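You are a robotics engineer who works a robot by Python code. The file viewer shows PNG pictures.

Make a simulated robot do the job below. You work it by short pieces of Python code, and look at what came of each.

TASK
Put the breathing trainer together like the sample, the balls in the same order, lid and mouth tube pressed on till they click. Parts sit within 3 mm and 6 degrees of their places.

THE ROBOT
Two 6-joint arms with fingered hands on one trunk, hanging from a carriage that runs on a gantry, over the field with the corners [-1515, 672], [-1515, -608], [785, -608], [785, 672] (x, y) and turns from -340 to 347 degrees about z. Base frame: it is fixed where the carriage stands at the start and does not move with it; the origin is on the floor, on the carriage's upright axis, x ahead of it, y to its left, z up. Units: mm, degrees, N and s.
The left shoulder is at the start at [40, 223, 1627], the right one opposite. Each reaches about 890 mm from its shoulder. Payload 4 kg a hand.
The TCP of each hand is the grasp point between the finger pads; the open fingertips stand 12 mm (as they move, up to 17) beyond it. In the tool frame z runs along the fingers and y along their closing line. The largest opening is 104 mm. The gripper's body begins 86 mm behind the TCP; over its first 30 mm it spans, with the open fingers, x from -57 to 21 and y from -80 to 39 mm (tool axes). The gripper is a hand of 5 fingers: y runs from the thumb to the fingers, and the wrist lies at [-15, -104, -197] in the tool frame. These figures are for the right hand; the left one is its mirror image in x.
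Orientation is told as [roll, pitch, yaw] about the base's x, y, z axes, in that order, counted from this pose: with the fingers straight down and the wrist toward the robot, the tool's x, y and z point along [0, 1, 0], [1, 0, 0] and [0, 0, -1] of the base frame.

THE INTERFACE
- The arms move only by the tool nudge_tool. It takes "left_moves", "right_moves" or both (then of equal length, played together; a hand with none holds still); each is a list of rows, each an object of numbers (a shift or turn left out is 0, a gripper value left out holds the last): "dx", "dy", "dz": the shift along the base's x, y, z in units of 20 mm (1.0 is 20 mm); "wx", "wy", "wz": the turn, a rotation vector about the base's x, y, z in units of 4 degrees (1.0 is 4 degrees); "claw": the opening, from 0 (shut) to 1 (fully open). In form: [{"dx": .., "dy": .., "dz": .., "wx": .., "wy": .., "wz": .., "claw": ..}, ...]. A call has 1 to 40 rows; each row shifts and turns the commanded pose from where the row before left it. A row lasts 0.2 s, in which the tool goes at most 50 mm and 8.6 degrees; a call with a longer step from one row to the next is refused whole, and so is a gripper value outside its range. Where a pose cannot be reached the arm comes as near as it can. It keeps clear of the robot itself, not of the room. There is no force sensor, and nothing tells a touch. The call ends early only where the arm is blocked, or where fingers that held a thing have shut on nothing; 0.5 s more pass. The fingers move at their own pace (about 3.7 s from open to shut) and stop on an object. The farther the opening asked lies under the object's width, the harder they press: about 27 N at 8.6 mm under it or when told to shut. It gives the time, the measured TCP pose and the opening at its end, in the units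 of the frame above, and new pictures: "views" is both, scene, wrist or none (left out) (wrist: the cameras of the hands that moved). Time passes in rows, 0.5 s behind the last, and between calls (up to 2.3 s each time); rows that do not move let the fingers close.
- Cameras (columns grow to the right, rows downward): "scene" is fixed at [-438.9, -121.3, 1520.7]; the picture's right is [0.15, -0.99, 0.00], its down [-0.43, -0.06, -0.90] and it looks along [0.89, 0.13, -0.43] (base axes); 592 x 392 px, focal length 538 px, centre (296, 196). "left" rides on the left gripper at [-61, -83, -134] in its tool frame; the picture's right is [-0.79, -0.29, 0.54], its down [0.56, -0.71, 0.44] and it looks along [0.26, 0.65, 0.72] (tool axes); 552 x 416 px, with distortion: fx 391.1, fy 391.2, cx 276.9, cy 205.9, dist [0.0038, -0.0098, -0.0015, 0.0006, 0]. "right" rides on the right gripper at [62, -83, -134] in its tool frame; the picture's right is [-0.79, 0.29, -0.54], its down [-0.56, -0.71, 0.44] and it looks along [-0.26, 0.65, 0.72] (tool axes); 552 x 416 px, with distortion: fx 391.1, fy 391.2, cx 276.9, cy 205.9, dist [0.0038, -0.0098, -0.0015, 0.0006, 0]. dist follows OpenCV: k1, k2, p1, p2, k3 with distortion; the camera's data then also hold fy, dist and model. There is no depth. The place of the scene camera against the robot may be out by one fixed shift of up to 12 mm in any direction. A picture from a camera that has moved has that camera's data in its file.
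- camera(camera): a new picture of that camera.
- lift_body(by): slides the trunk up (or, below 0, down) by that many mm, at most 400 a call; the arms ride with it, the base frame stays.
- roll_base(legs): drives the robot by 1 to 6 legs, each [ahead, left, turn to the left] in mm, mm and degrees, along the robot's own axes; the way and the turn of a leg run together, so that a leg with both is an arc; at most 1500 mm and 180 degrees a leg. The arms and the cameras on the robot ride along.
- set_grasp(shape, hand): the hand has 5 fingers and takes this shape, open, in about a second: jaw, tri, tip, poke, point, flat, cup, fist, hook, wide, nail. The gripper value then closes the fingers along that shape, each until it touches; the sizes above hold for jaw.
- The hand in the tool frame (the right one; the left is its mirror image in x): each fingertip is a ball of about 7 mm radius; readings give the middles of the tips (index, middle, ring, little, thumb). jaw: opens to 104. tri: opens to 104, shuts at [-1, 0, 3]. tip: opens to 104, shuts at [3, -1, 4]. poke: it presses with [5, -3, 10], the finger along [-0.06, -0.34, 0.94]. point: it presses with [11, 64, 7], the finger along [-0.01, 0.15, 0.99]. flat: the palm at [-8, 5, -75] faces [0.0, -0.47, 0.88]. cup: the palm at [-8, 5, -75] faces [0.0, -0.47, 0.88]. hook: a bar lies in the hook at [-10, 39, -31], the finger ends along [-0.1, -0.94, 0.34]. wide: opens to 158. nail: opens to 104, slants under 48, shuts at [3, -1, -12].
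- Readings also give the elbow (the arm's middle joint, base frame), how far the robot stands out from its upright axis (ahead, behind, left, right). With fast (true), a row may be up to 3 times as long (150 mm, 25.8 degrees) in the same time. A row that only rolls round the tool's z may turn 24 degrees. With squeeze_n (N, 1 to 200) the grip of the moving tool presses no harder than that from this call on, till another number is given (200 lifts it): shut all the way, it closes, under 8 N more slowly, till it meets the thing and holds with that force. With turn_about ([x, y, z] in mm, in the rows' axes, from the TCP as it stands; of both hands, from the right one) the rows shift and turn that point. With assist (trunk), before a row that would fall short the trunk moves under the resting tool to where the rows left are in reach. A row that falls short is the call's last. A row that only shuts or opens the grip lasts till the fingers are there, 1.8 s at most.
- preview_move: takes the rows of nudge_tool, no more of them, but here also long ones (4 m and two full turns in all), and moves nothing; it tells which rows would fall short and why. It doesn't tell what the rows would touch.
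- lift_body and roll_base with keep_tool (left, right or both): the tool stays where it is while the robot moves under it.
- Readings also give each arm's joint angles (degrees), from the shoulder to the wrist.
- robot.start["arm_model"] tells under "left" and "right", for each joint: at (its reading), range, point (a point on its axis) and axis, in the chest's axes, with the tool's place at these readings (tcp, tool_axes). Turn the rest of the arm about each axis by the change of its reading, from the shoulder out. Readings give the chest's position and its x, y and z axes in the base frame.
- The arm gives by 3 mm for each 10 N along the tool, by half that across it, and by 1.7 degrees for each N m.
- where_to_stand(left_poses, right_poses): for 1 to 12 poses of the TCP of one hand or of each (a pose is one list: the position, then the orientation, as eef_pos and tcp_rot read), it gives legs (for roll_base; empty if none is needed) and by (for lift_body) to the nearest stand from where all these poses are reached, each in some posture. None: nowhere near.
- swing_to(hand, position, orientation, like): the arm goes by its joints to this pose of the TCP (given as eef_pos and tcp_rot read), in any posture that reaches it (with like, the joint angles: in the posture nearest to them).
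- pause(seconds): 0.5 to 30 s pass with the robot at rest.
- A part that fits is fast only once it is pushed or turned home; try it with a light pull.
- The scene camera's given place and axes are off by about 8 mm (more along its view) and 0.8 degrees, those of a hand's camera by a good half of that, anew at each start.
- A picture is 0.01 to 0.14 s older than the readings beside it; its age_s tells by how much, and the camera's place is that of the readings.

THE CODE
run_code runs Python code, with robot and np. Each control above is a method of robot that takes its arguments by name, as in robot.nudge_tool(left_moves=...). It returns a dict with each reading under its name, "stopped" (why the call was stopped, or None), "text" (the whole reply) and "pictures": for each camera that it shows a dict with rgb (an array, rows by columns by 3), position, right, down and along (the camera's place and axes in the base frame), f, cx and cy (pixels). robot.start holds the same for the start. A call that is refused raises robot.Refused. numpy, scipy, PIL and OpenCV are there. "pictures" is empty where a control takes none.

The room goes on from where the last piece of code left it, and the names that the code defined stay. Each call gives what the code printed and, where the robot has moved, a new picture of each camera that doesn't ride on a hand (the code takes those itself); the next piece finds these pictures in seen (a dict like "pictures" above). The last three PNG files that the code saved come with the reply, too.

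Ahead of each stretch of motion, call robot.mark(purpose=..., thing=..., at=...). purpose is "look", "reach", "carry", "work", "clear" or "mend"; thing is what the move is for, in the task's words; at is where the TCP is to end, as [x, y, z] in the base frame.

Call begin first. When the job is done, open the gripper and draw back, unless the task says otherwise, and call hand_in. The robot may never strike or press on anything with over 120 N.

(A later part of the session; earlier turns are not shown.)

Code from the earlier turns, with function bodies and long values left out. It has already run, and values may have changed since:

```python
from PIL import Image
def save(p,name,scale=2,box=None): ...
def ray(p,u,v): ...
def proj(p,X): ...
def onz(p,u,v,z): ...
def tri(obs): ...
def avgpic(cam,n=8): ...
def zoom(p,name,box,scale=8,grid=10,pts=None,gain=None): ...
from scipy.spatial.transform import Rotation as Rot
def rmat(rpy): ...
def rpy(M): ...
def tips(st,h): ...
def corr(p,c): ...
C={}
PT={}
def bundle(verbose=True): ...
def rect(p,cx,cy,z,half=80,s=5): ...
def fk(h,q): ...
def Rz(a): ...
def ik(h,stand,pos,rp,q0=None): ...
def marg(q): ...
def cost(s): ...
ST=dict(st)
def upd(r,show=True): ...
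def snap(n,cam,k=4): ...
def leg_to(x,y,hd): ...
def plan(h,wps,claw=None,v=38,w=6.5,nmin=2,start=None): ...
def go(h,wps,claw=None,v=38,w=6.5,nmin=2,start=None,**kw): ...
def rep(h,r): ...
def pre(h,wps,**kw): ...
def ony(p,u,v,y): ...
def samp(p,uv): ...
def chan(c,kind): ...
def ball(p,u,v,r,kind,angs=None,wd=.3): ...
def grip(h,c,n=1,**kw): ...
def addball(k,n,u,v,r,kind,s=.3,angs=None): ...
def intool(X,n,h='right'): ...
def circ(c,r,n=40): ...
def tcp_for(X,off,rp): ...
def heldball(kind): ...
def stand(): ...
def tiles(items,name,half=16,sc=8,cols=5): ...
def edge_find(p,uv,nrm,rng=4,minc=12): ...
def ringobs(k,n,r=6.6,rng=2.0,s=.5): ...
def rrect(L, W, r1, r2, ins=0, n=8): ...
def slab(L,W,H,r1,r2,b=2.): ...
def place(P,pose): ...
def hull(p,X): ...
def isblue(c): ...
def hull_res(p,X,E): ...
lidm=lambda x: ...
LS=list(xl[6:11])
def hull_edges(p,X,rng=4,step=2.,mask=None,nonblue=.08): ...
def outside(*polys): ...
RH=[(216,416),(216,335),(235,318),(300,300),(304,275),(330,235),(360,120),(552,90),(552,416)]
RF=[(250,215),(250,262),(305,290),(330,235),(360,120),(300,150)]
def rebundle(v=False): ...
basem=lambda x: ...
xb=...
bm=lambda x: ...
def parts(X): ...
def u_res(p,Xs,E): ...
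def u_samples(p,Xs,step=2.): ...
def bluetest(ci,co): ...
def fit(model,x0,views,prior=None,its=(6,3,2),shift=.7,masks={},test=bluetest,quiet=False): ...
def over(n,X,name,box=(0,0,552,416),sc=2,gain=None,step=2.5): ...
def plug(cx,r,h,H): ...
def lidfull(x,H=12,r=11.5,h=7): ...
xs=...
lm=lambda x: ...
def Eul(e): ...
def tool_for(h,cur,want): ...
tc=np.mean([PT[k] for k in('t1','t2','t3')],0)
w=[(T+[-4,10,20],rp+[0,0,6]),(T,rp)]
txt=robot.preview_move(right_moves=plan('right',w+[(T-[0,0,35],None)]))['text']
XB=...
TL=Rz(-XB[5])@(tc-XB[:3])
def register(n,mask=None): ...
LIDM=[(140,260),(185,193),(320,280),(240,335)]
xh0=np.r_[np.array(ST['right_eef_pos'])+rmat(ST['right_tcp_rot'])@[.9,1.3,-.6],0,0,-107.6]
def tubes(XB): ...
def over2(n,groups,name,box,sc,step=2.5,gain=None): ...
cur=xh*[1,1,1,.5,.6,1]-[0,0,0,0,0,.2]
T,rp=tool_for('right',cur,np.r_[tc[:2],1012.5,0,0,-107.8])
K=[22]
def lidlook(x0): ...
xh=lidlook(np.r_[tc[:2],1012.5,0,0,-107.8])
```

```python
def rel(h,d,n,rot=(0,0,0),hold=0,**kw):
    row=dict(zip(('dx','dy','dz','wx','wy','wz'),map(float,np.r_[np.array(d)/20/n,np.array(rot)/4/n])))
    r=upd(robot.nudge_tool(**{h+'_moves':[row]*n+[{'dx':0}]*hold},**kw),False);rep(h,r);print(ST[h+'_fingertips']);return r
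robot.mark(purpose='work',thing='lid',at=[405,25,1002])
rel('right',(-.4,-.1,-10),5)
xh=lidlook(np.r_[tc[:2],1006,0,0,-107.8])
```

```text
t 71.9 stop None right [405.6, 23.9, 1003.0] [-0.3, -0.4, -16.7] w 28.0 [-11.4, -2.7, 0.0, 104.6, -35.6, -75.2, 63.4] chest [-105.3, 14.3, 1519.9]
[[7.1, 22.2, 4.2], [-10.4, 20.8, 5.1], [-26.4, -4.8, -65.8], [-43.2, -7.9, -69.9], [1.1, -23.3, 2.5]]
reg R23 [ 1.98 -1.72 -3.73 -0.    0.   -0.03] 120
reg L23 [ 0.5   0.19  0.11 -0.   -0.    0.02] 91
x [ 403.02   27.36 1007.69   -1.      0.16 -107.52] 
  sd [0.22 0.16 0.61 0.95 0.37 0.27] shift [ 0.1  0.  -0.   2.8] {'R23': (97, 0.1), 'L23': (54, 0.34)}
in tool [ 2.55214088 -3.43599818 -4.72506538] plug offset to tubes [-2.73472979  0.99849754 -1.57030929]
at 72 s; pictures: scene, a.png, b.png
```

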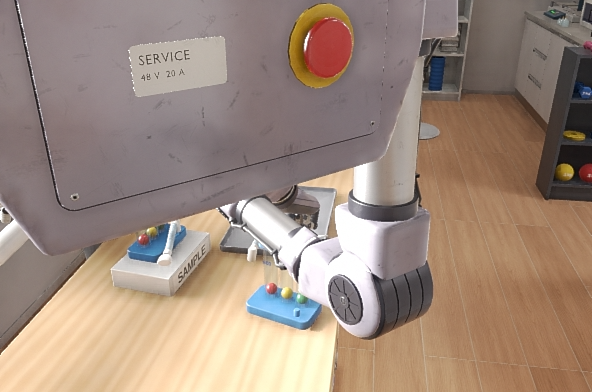

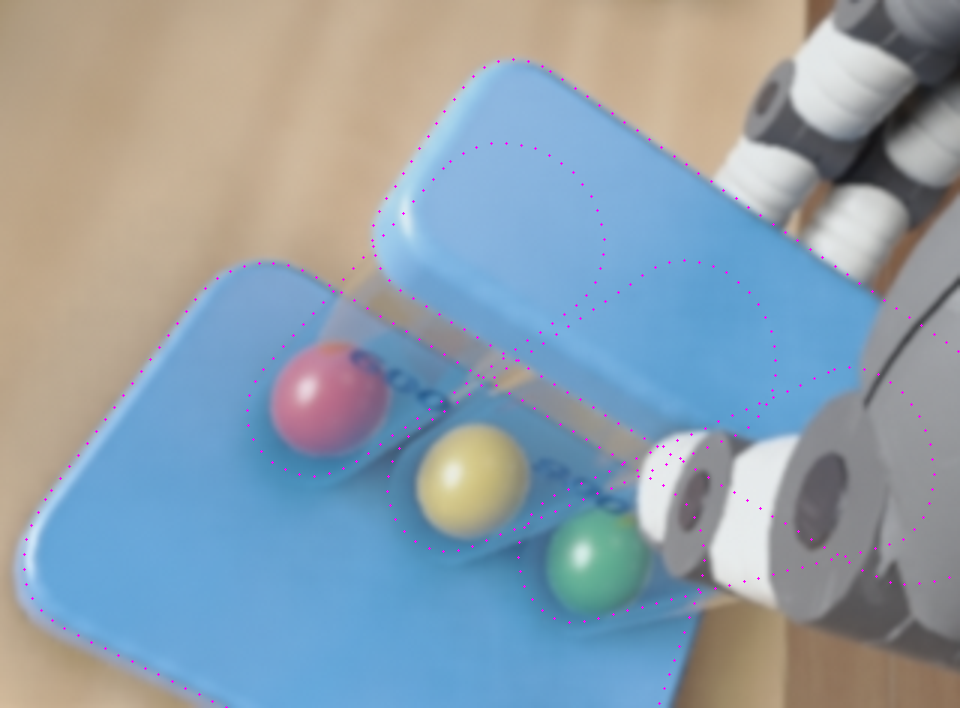

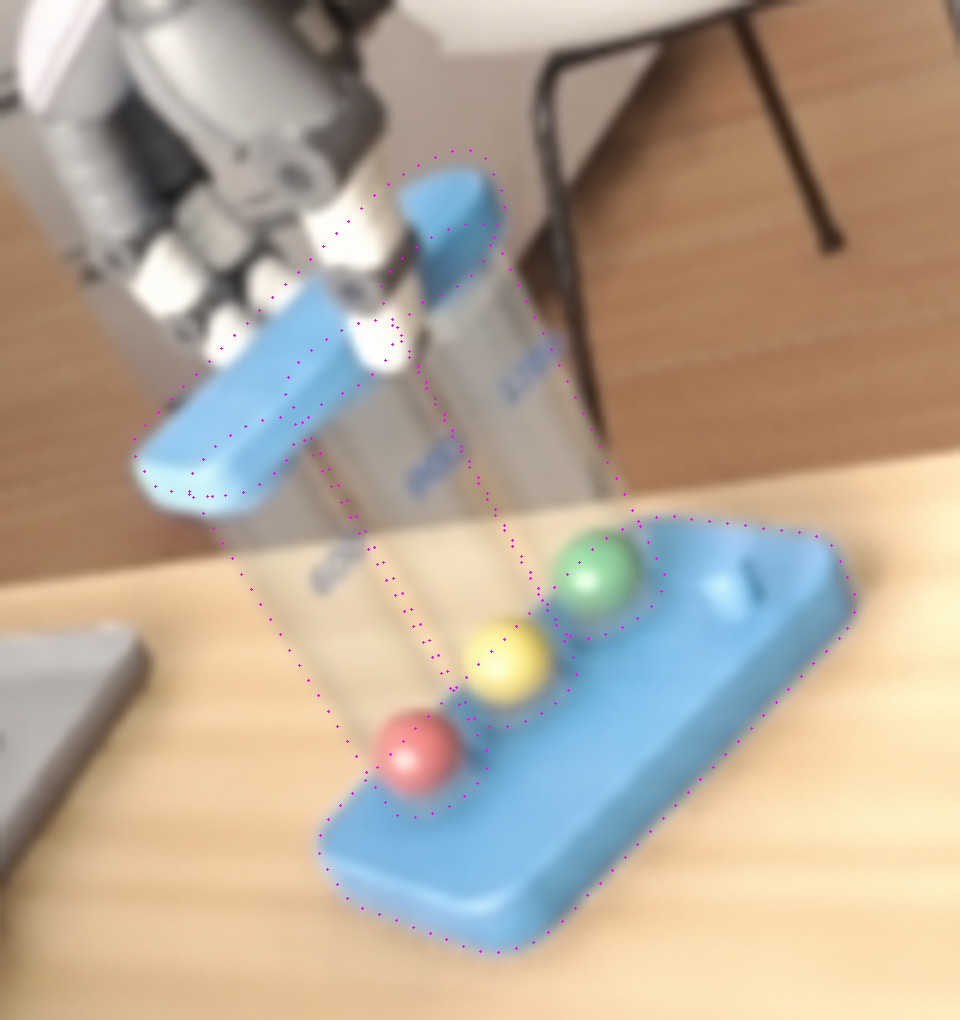

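```python
LREF=C['L22']
def lz(l,z0,ref=None):
    C[l]=(ref or LREF)|{'rgb':C[l]['rgb']}
    x,E=fit(lm,np.r_[tc[:2]+[.4,0],z0,0,0,-107.8],[l],prior=[.5,.5,9,.5,2,.3],shift=.01,quiet=True,its=(4,2,2))
    b,E=fit(bm,XB,[l],prior=[.5,.5,9,.5,.5,.3],shift=.01,quiet=True,its=(4,2,2))
    print(l,'lid',x.round(2),'base',(b-XB).round(2));return x,b
lz('L22',1012);lz('L23',1005);
zoom(C['L23'],'b.png',(340,20,440,110),10,grid=0)
```

```text
L22 lid [ 406.42   26.97 1012.23   -0.12    0.3  -107.82] base [-0.03  0.04  0.01 -0.21 -0.11 -0.11]
L23 lid [ 406.47   26.79 1002.39   -0.51   -0.39 -107.76] base [ 0.25  0.18 -0.27 -0.23 -0.2  -0.04]
at 72 s; pictures: b.png
```

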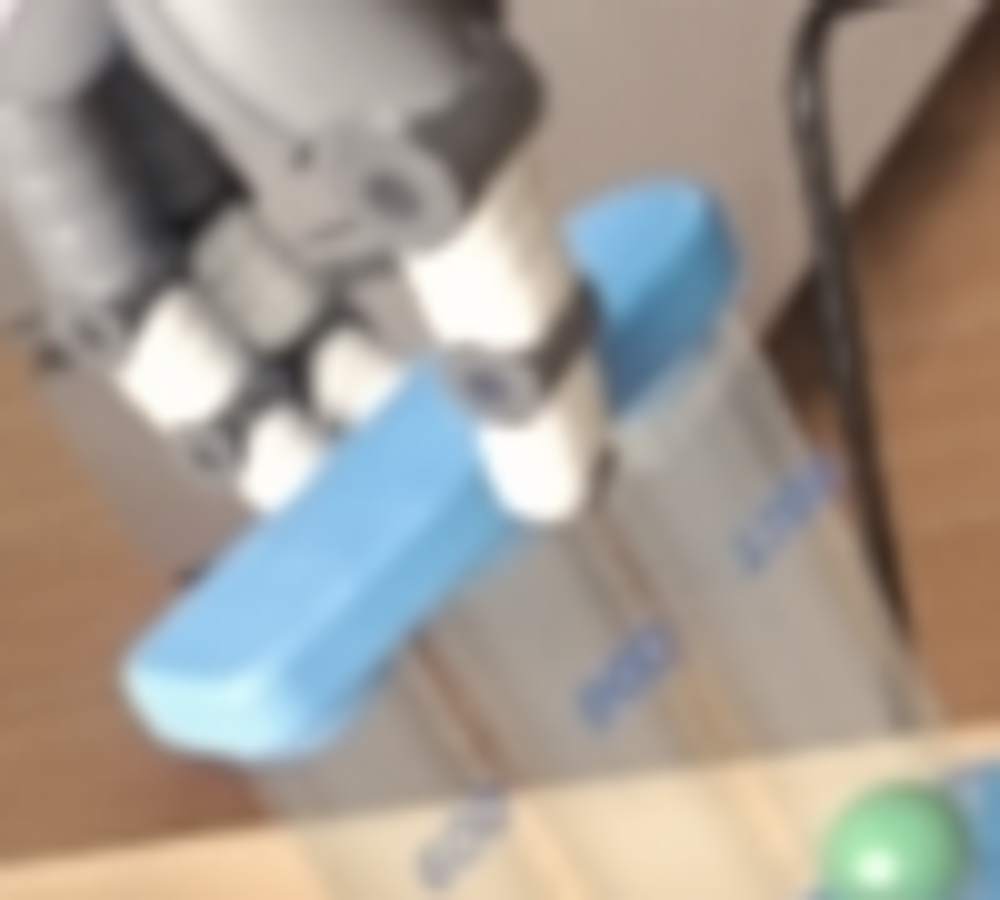

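```python
rel('right',(0,0,-7),4,hold=1)
snap('L24','left',6);snap('R24','right',4);lz('L24',1002)
zoom(C['L24'],'b.png',(330,10,490,180),6,grid=0);zoom(C['R24'],'a.png',(20,180,340,416),3,grid=0)
```

```text
t 73.0 stop None right [407.4, 25.6, 1000.5] [0.0, -0.5, -16.6] w 28.0 [-11.4, -2.6, 0.0, 104.1, -35.8, -74.7, 63.8] chest [-104.9, 14.3, 1520.0]
[[7.2, 21.5, 3.0], [-10.4, 20.8, 5.1], [-26.4, -4.8, -65.8], [-43.2, -7.9, -69.9], [1.1, -23.3, 2.5]]
L24 lid [ 408.     26.9  1001.64   -0.42   -0.53 -107.75] base [ 0.52  0.41 -0.48 -0.46 -0.36  0.16]
at 73 s; pictures: scene, b.png, a.png
```

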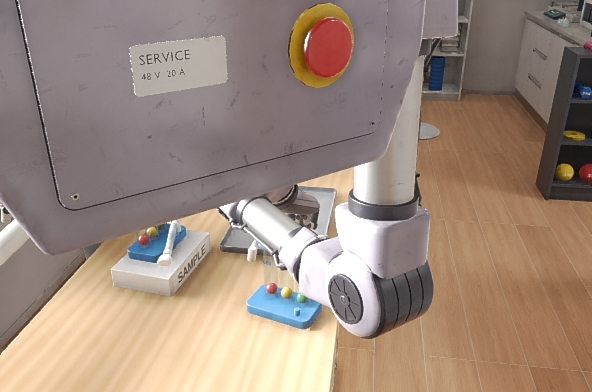

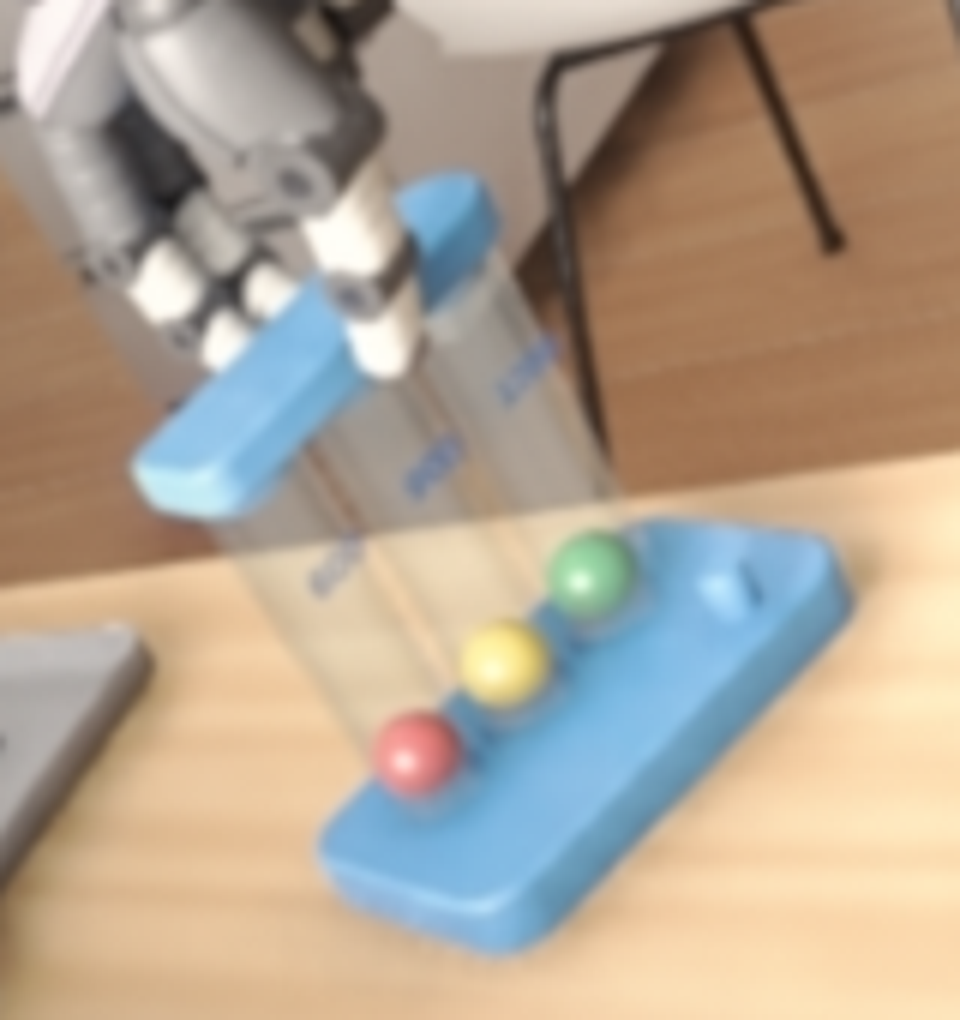

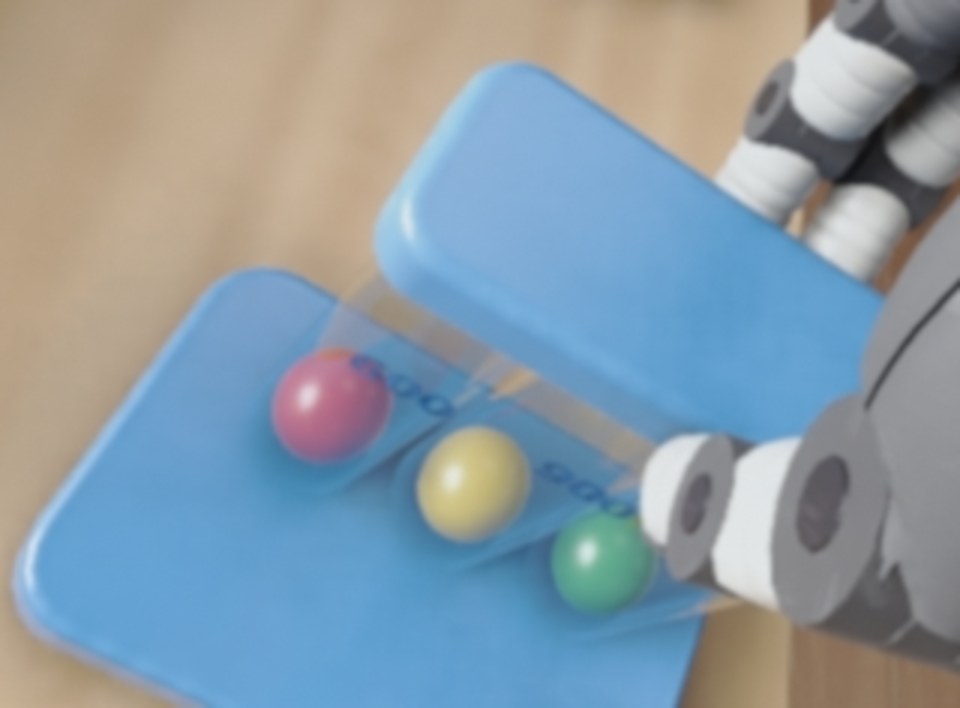

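```python
rel('right',(0,0,12),5)
snap('L25','left',6);snap('R25','right',4);lz('L25',1006)
zoom(C['L25'],'b.png',(330,10,490,180),6,grid=0);zoom(C['R25'],'a.png',(20,180,340,416),3,grid=0)
```

```text
t 75.0 stop None right [404.7, 23.2, 1006.7] [-0.3, -0.2, -16.5] w 27.8 [-11.4, -2.8, 0.0, 105.4, -35.6, -75.9, 62.8] chest [-105.3, 14.3, 1519.8]
[[7.2, 21.5, 3.0], [-10.4, 20.8, 5.1], [-26.4, -4.8, -65.8], [-43.2, -7.9, -69.9], [1.1, -23.3, 2.5]]
L25 lid [ 406.09   26.7  1005.8    -0.12    0.39 -107.8 ] base [ 0.47  0.24 -0.84 -0.19 -0.38  0.12]
at 75 s; pictures: scene, b.png, a.png
```

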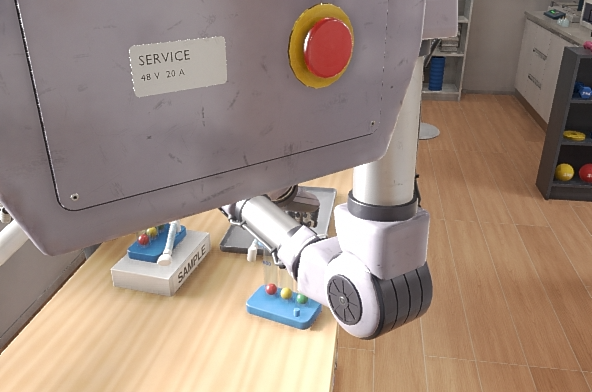

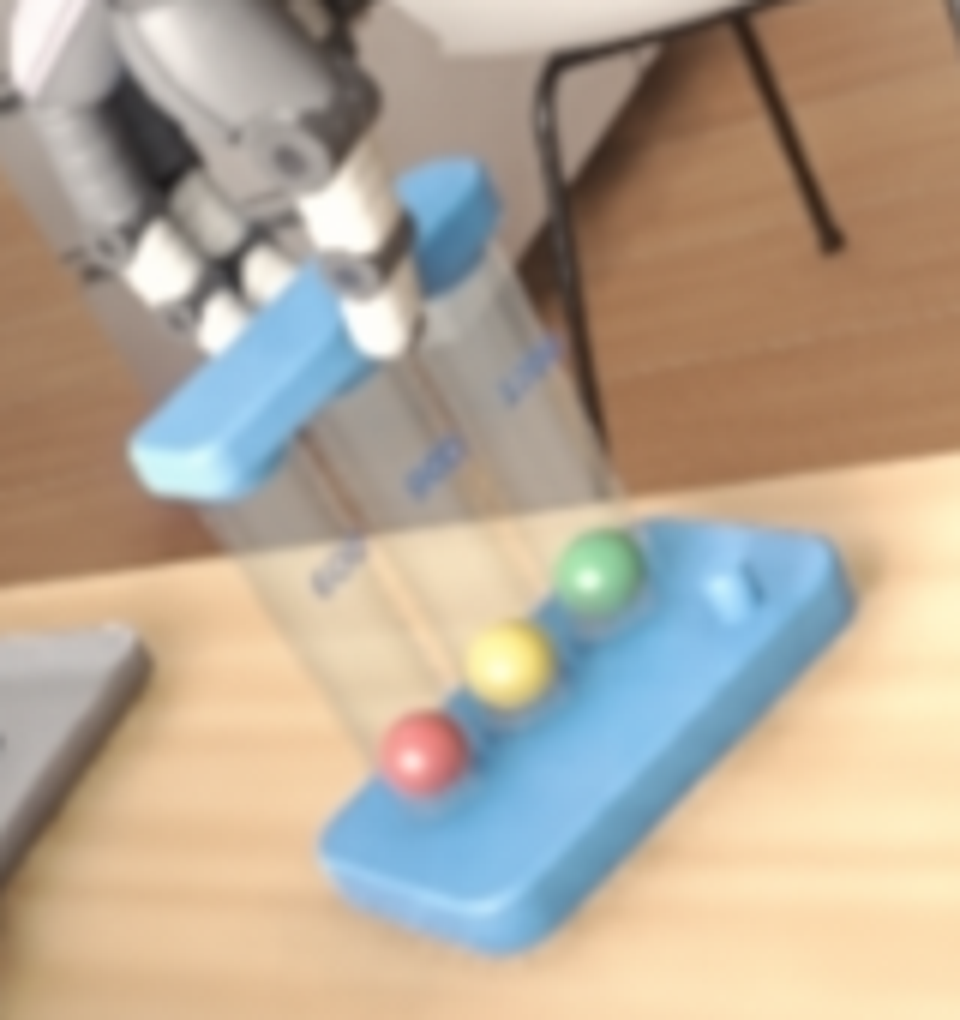

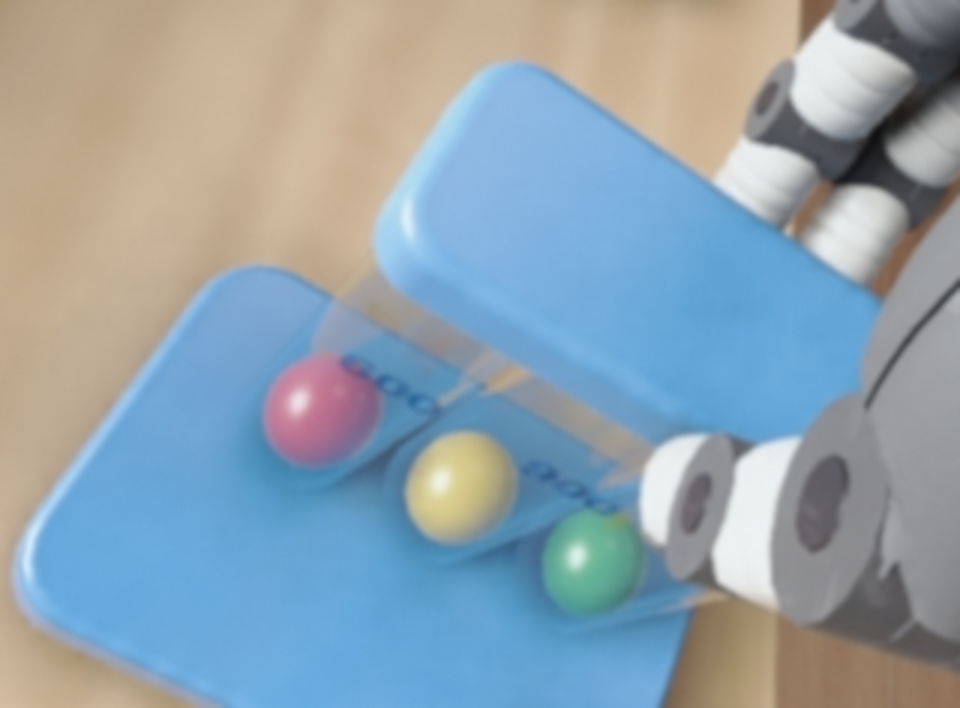

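```python
rel('right',(0,0,6),3,squeeze_n=40)
snap('L26','left',6);snap('R26','right',6);snap('S26','scene',6);C['S26']=C['S0']|{'rgb':C['S26']['rgb']};C['L26']=LREF|{'rgb':C['L26']['rgb']}
C['S21']=C['S0']|{'rgb':C['S21']['rgb']}
b0,E=fit(bm,XB,['S21','L22'],prior=[3,3,.01,.01,.01,2],shift=.01,its=(3,2))
b1,E=fit(bm,XB,['S26','L26'],prior=[3,3,.01,.01,.01,2],shift=.01,its=(3,2))
print('base moved',(b1-b0).round(2));XB=XB+(b1-b0)*[1,1,0,0,0,1];tc=place(TL[None],XB)[0];print(tc)
def register(n,mask=None,guess=(0,0,0),its=(3,2)):
    x,E=fit(bm,XB+np.r_[guess,0,0,0],[n],prior=[2,2,.3,.01,.01,.15],shift=.01,masks={n:mask} if mask else {},its=its,quiet=True)
    D=Rz(XB[5]-x[5]);q=dict(C[n]);q['position']=XB[:3]+D@(q['position']-x[:3])
    for k in('right','down','along'): q[k]=D@q[k]
    C[n]=q;print('reg',n,(x-XB).round(2),len(E[n]))
register('R26',outside(RH,RF,LIDM),(.5,-2.3,0))
xh,E=fit(lm,np.r_[tc[:2],1012,0,0,-107.8],['R26','L26'],prior=[9,9,9,2,2,9],shift=.15,masks={'R26':outside(RH,RF)})
print('plug offset',place(np.array([[0,0,-21.]]),xh)[0]-tc)
over2('R26',[lm(xh),bm(XB)]+tubes(XB),'a.png',(20,180,340,416),3,5);over2('L26',[lm(xh),bm(XB)]+tubes(XB),'b.png',(330,10,490,180),6,3)
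```

```text
t 75.9 stop None right [404.1, 25.1, 1011.8] [-0.3, -0.2, -16.5] w 27.7 [-11.3, -2.9, 0.0, 106.4, -35.5, -76.8, 62.2] chest [-105.3, 14.3, 1519.8]
[[7.2, 21.5, 3.0], [-10.4, 20.8, 5.1], [-26.4, -4.8, -65.8], [-43.2, -7.9, -69.9], [1.1, -23.3, 2.5]]
x [ 392.4    30.54  877.14    0.01    0.   -107.99] 
  sd [0.14 0.14 0.01 0.01 0.01 0.23] shift [0. 0. 0. 0.] {'S21': (132, 0.1), 'L22': (91, 0.11)}
x [ 392.51   31.35  877.14    0.      0.   -107.4 ] 
  sd [0.14 0.15 0.01 0.01 0.01 0.25] shift [ 0. -0.  0.  0.] {'S26': (124, 0.19), 'L26': (92, 0.12)}
base moved [ 0.11  0.81 -0.   -0.   -0.    0.59]
[405.56038076  27.47611498 988.2623579 ]
reg R26 [ 0.4  -3.59 -2.99 -0.    0.   -0.12] 132
x [ 403.02   28.   1016.28    0.18    1.   -107.37] 
  sd [0.19 0.14 0.49 0.8  0.34 0.26] shift [ 0.  -0.   0.1  2.5] {'R26': (97, 0.1), 'L26': (57, 0.2)}
plug offset [-2.36429595  0.85317036  7.0249731 ]
at 76 s; pictures: scene, a.png, b.png
```

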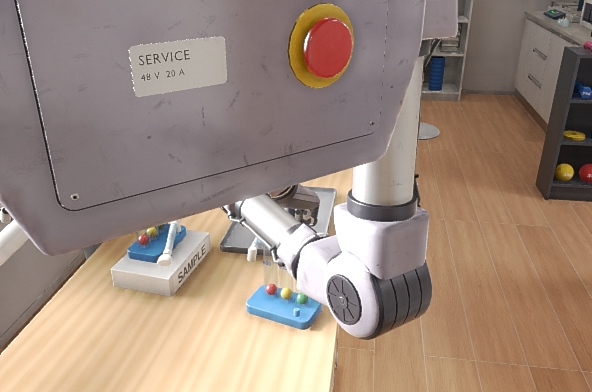

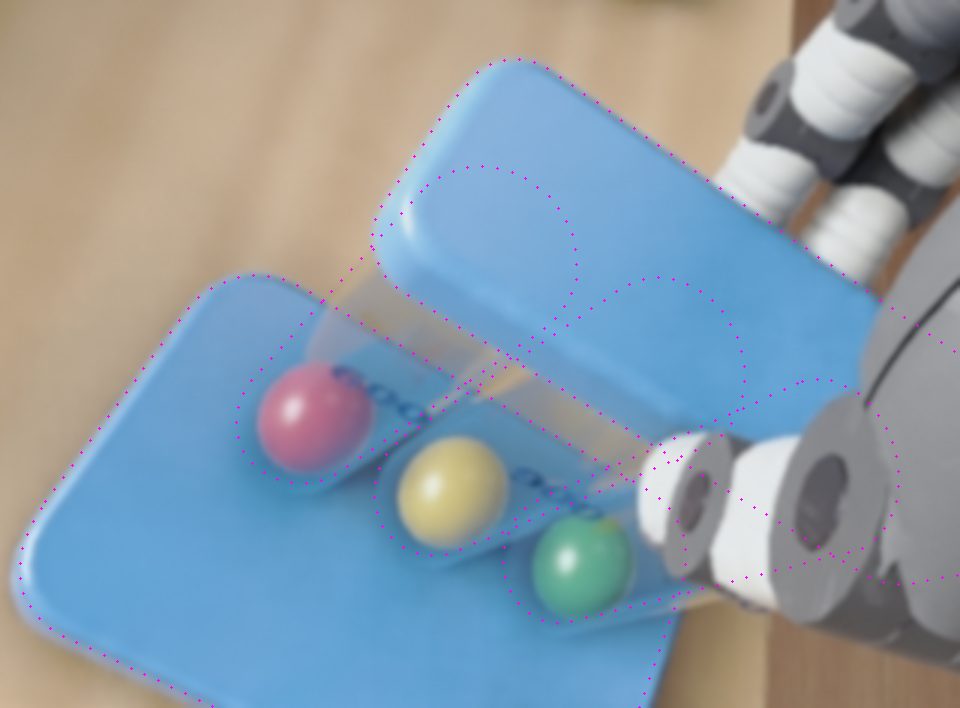

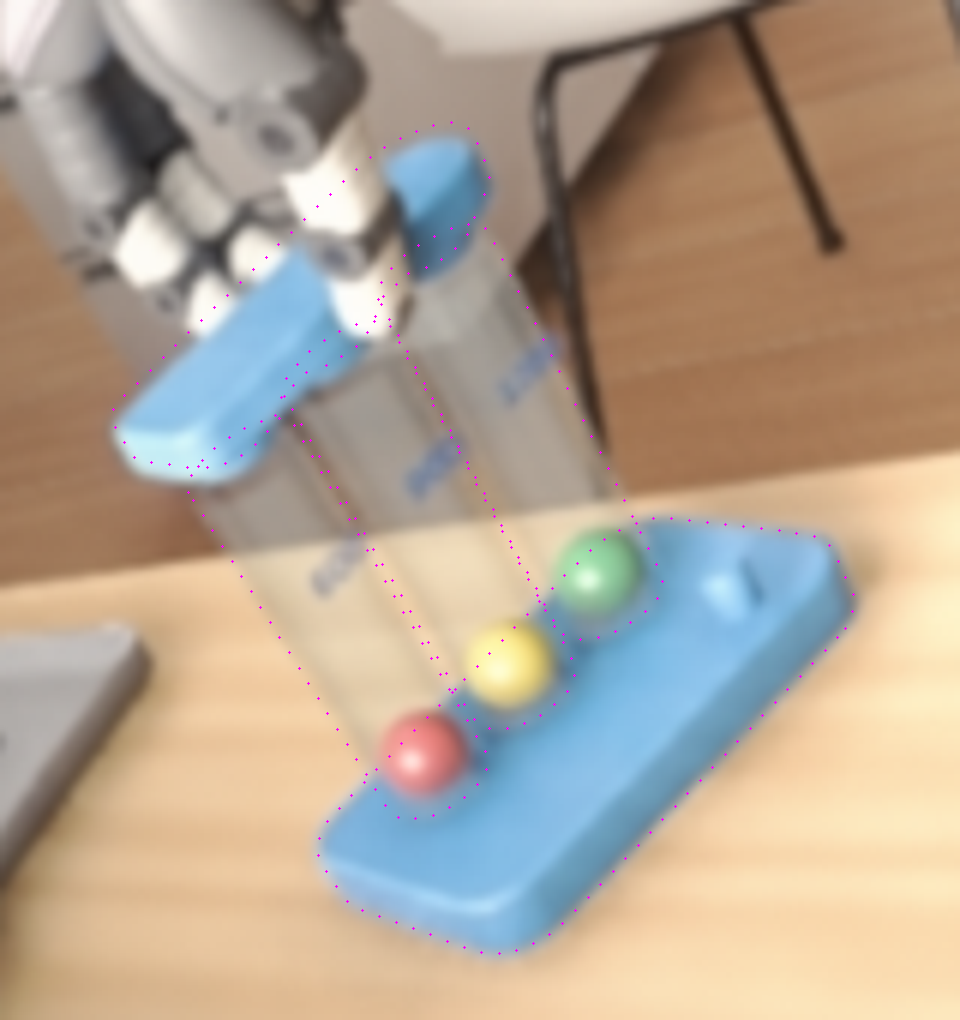

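```python
lz('L26',1012)
def rows_(d,n,rot=(0,0,0)): return [dict(zip(('dx','dy','dz','wx','wy','wz'),map(float,np.r_[np.array(d)/20/n,np.array(rot)/4/n])))]*n
r=upd(robot.nudge_tool(right_moves=rows_((0,.4,-11),4)+rows_((-2.5,-.7,-12),5)+rows_((0,0,0),2)),False);rep('right',r);print(ST['right_fingertips'])
snap('L27','left',6);snap('R27','right',4);lz('L27',1002)
zoom(C['L27'],'b.png',(330,10,490,180),6,grid=0);zoom(C['R27'],'a.png',(20,180,340,416),3,grid=0)
```

```text
L26 lid [ 405.81   27.4  1011.83   -0.15    0.5  -107.92] base [ 0.03 -0.08 -0.23 -0.22 -0.17 -0.05]
t 78.2 stop None right [404.5, 24.7, 999.1] [-0.1, -0.6, -16.6] w 28.6 [-11.7, -2.9, 0.0, 104.0, -36.2, -74.2, 64.0] chest [-104.7, 14.2, 1519.9]
[[7.2, 21.5, 3.0], [-10.3, 20.4, 2.7], [-26.4, -4.8, -65.8], [-43.2, -7.9, -69.9], [1.1, -23.3, 2.5]]
L27 lid [ 405.97   27.41 1000.8    -0.32   -0.55 -107.84] base [-0.62 -0.26 -0.82 -0.18 -0.33 -0.02]
at 78 s; pictures: scene, b.png, a.png
```

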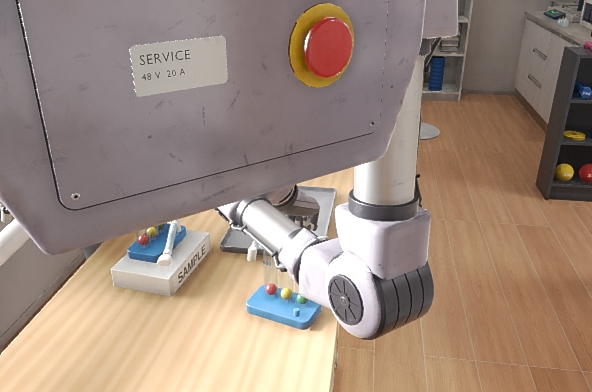

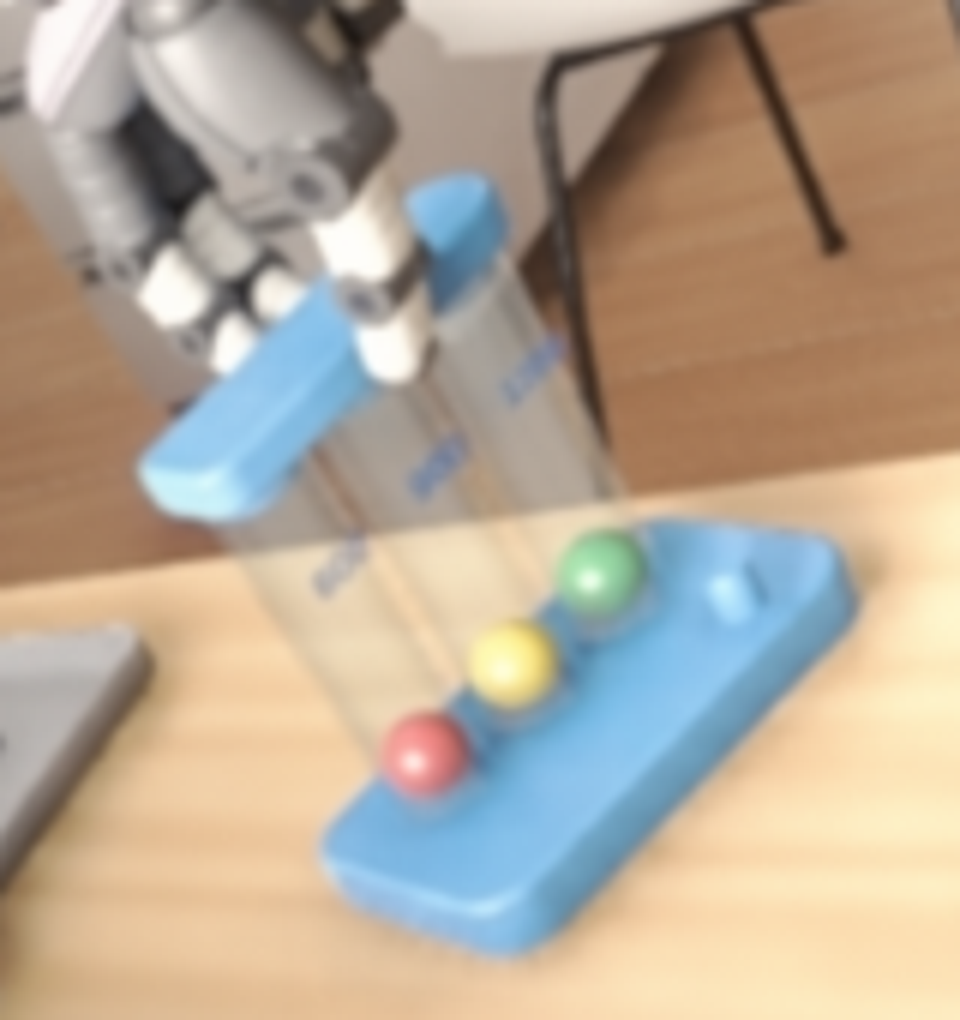

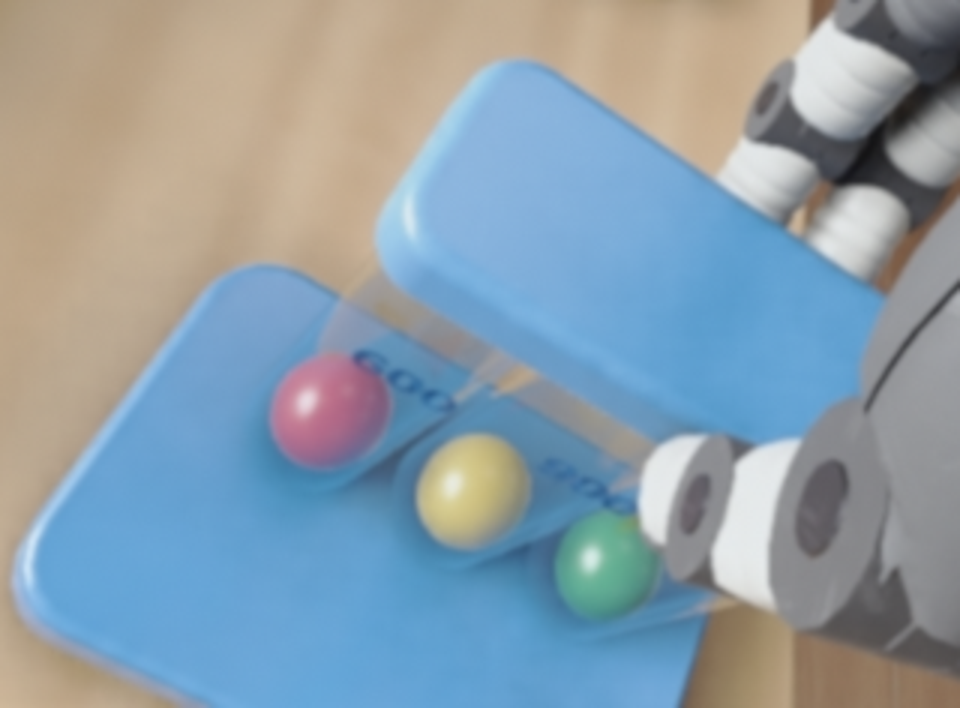

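```python
r=upd(robot.nudge_tool(right_moves=rows_((2.5,.7,12),4)+rows_((0,0,6),3)),False);rep('right',r);print(ST['right_fingertips'])
snap('L28','left',6);snap('R28','right',4);lz('L28',1006)
zoom(C['L28'],'b.png',(330,10,490,180),6,grid=0);zoom(C['R28'],'a.png',(20,180,340,416),3,grid=0)
```

```text
t 80.1 stop None right [404.3, 25.1, 1006.9] [-0.2, -0.1, -16.6] w 27.9 [-11.3, -2.9, 0.0, 105.5, -35.6, -76.0, 62.7] chest [-105.3, 14.3, 1519.8]
[[7.2, 21.5, 3.0], [-9.7, 21.2, 4.7], [-26.4, -4.8, -65.8], [-43.2, -7.9, -69.9], [1.1, -23.3, 2.5]]
L28 lid [ 405.88   27.36 1007.44   -0.29    0.57 -107.87] base [ 1.08  1.03  5.25 -0.14  0.58 -0.42]
at 80 s; pictures: scene, b.png, a.png
```

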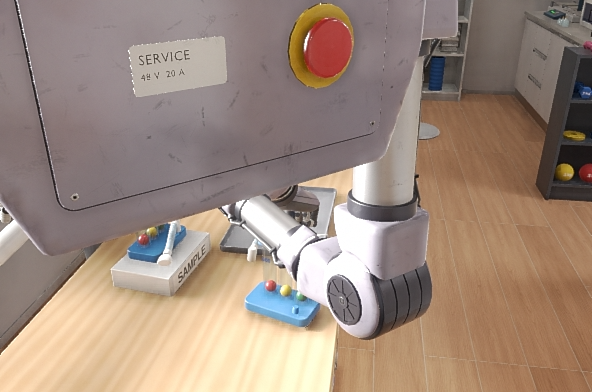

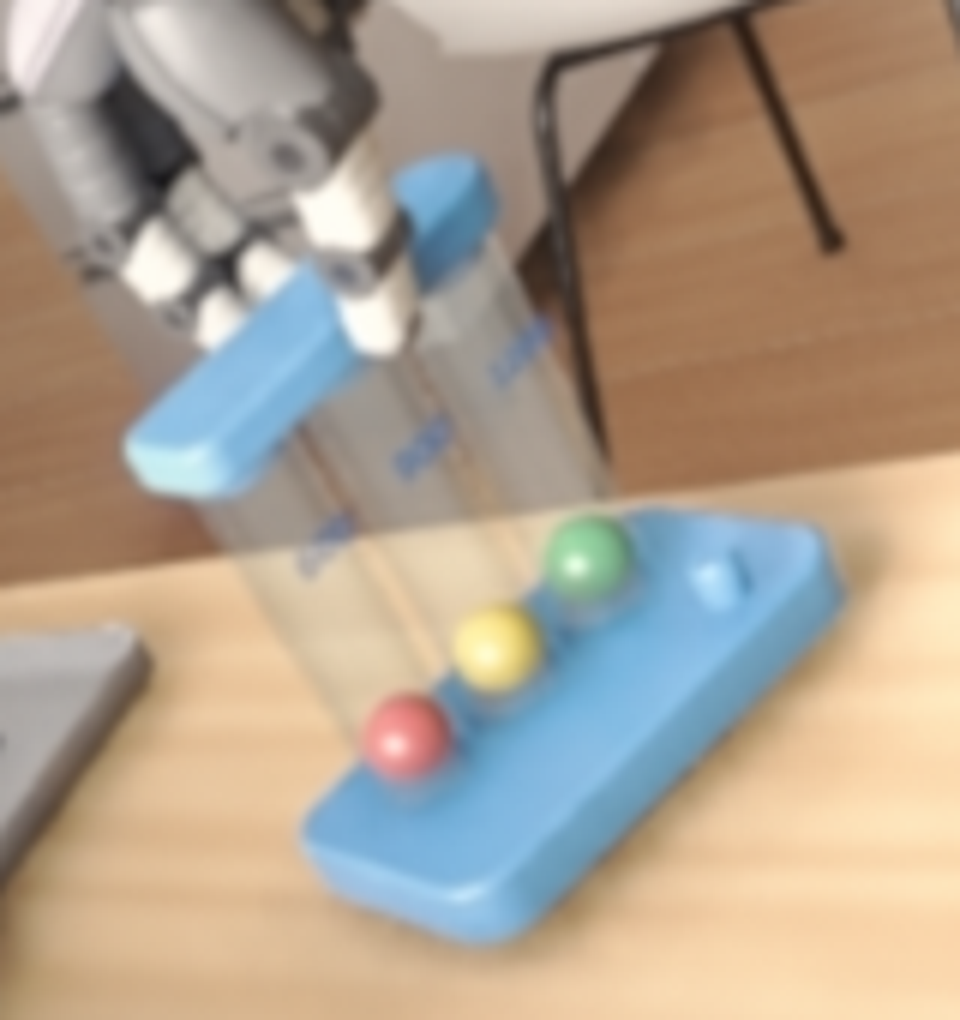

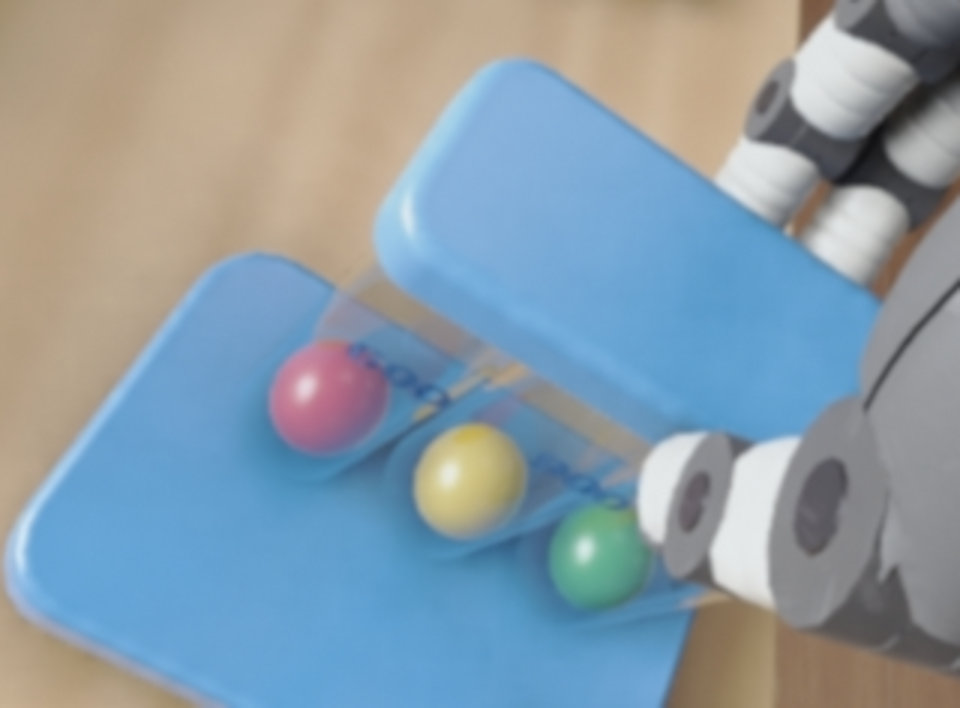

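```python
rel('right',(0,0,-6.5),3)
robot.mark(purpose='clear',thing='lid',at=[405,10,1075])
grip('right',.5)
go('right',[((404,24,1040),None),((408,5,1075),(0,0,-10))],v=25)
snap('L29','left',8);snap('R29','right',8);snap('S29','scene',6);lz('L29',1002)
save(C['R29'],'r.png');zoom(C['L29'],'b.png',(330,10,490,180),6,grid=0)
```

```text
t 81.1 stop None right [404.6, 26.1, 1001.0] [-0.2, -0.1, -16.6] w 28.0 [-11.4, -2.9, 0.0, 104.4, -35.8, -75.0, 63.5] chest [-105.3, 14.3, 1519.8]
[[7.2, 21.5, 3.0], [-9.7, 21.2, 4.7], [-26.4, -4.8, -65.8], [-43.2, -7.9, -69.9], [1.1, -23.3, 2.5]]
t 82.7 stop None right [404.5, 26.0, 1001.1] [-0.2, -0.1, -16.6] w 52.1 [-11.4, -2.8, 0.0, 104.5, -35.7, -75.1, 63.5] chest [-105.3, 14.3, 1519.8]
[[9.3, 33.8, 4.3], [-10.1, 33.5, 4.2], [-26.8, -6.9, -55.8], [-41.6, -10.2, -62.1], [-0.1, -34.0, 3.0]]
t 84.3 stop None right [409.3, 5.6, 1074.9] [-0.2, 0.1, -10.1] w 52.1 [-12.8, 2.3, 0.0, 120.2, -27.4, -85.2, 51.9] chest [-105.2, 14.2, 1519.8]
L29 lid [ 406.43   27.67 1000.62   -0.26   -0.88 -107.79] base [-1.   -0.37 -0.71 -0.21 -0.43  0.15]
at 84 s; pictures: scene, r.png, b.png
```

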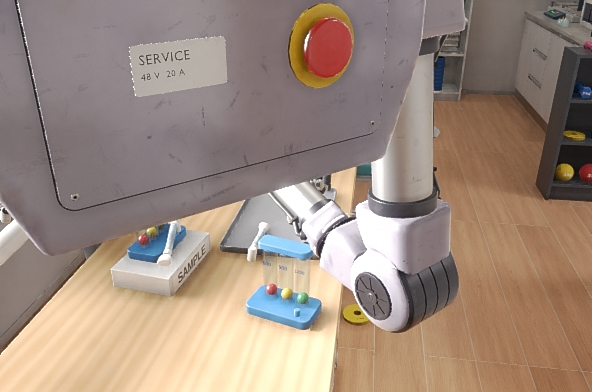

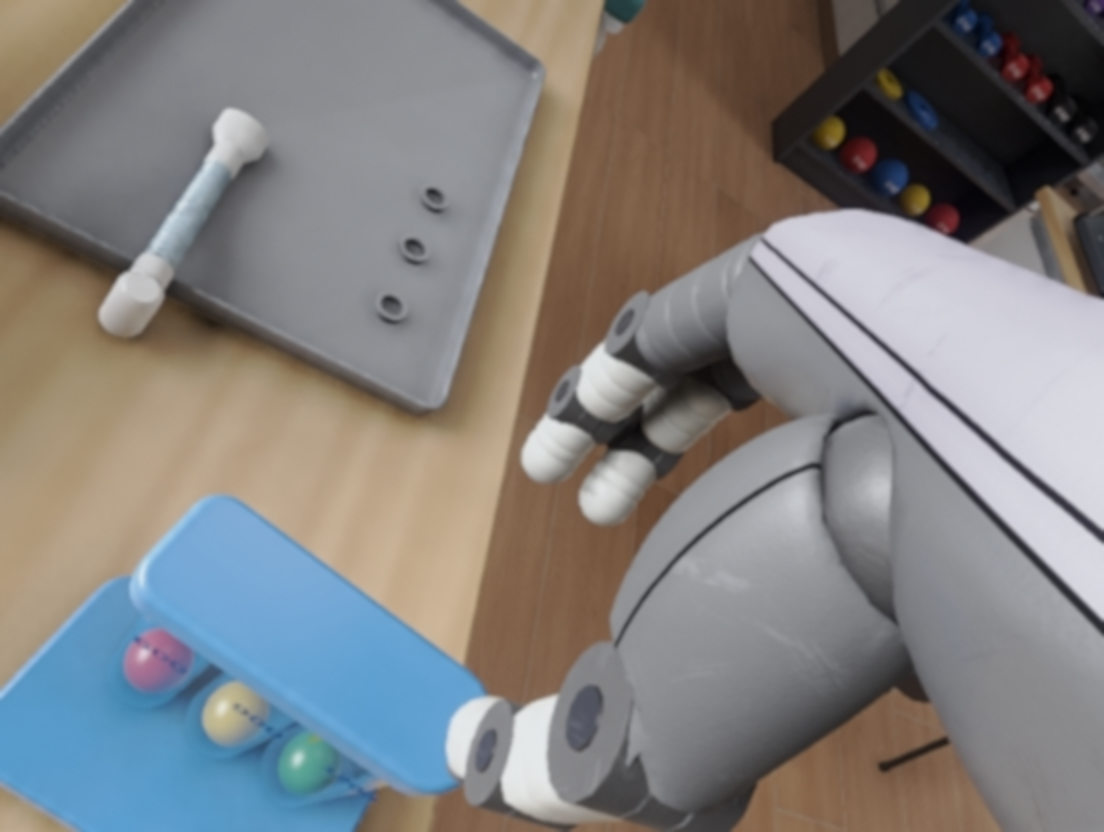

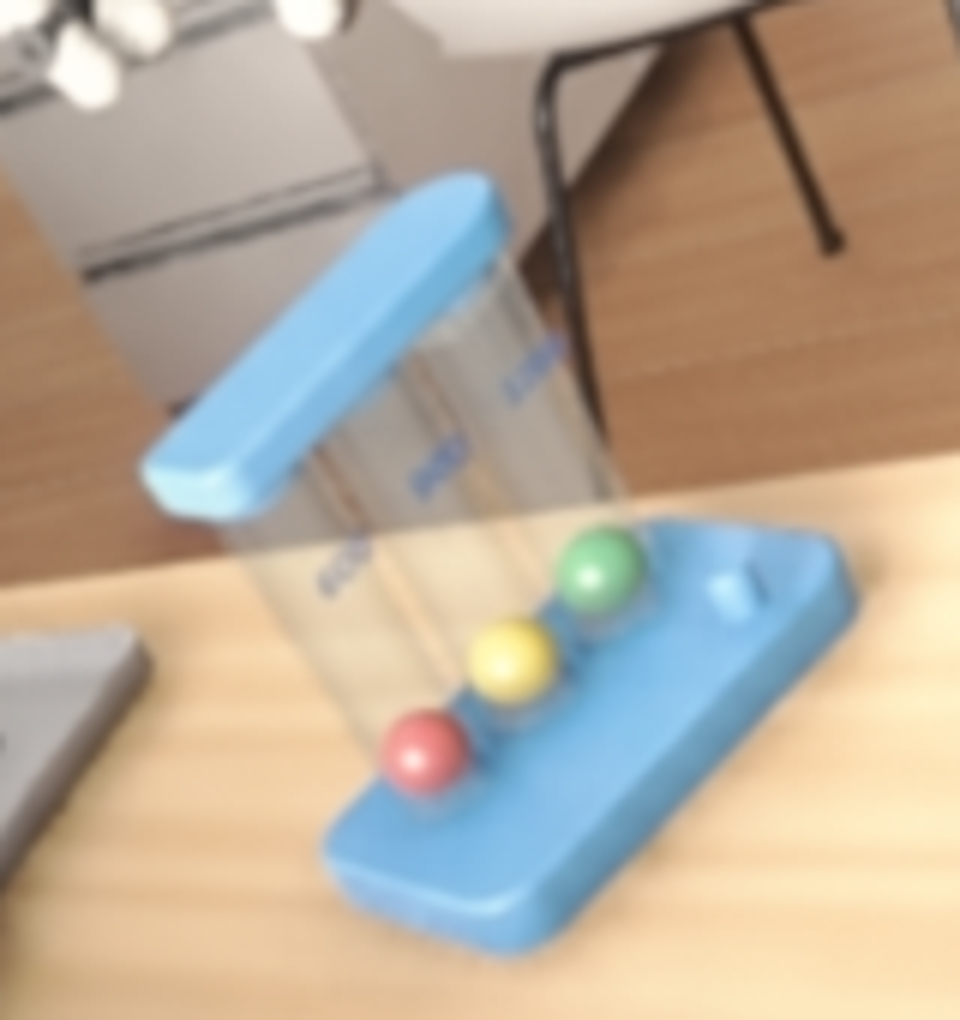

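```python
def crop(n,box,sc):
    x0,y0,x1,y1=box;return Image.fromarray(np.clip(C[n]['rgb'][y0:y1,x0:x1],0,255).astype(np.uint8)).resize(((x1-x0)*sc,(y1-y0)*sc),Image.BICUBIC)
def side(ims,name):
    o=Image.new('RGB',(sum(i.width for i in ims),max(i.height for i in ims)));x=0
    for i in ims: o.paste(i,(x,0));x+=i.width
    o.save(name)
zoom(C['R15'],'a.png',(75,35,205,180),8);zoom(C['L3'],'b.png',(265,220,465,350),7);zoom(C['R21'],'c.png',(50,10,155,160),8)
```

```text
at 84 s; pictures: a.png, b.png, c.png
```

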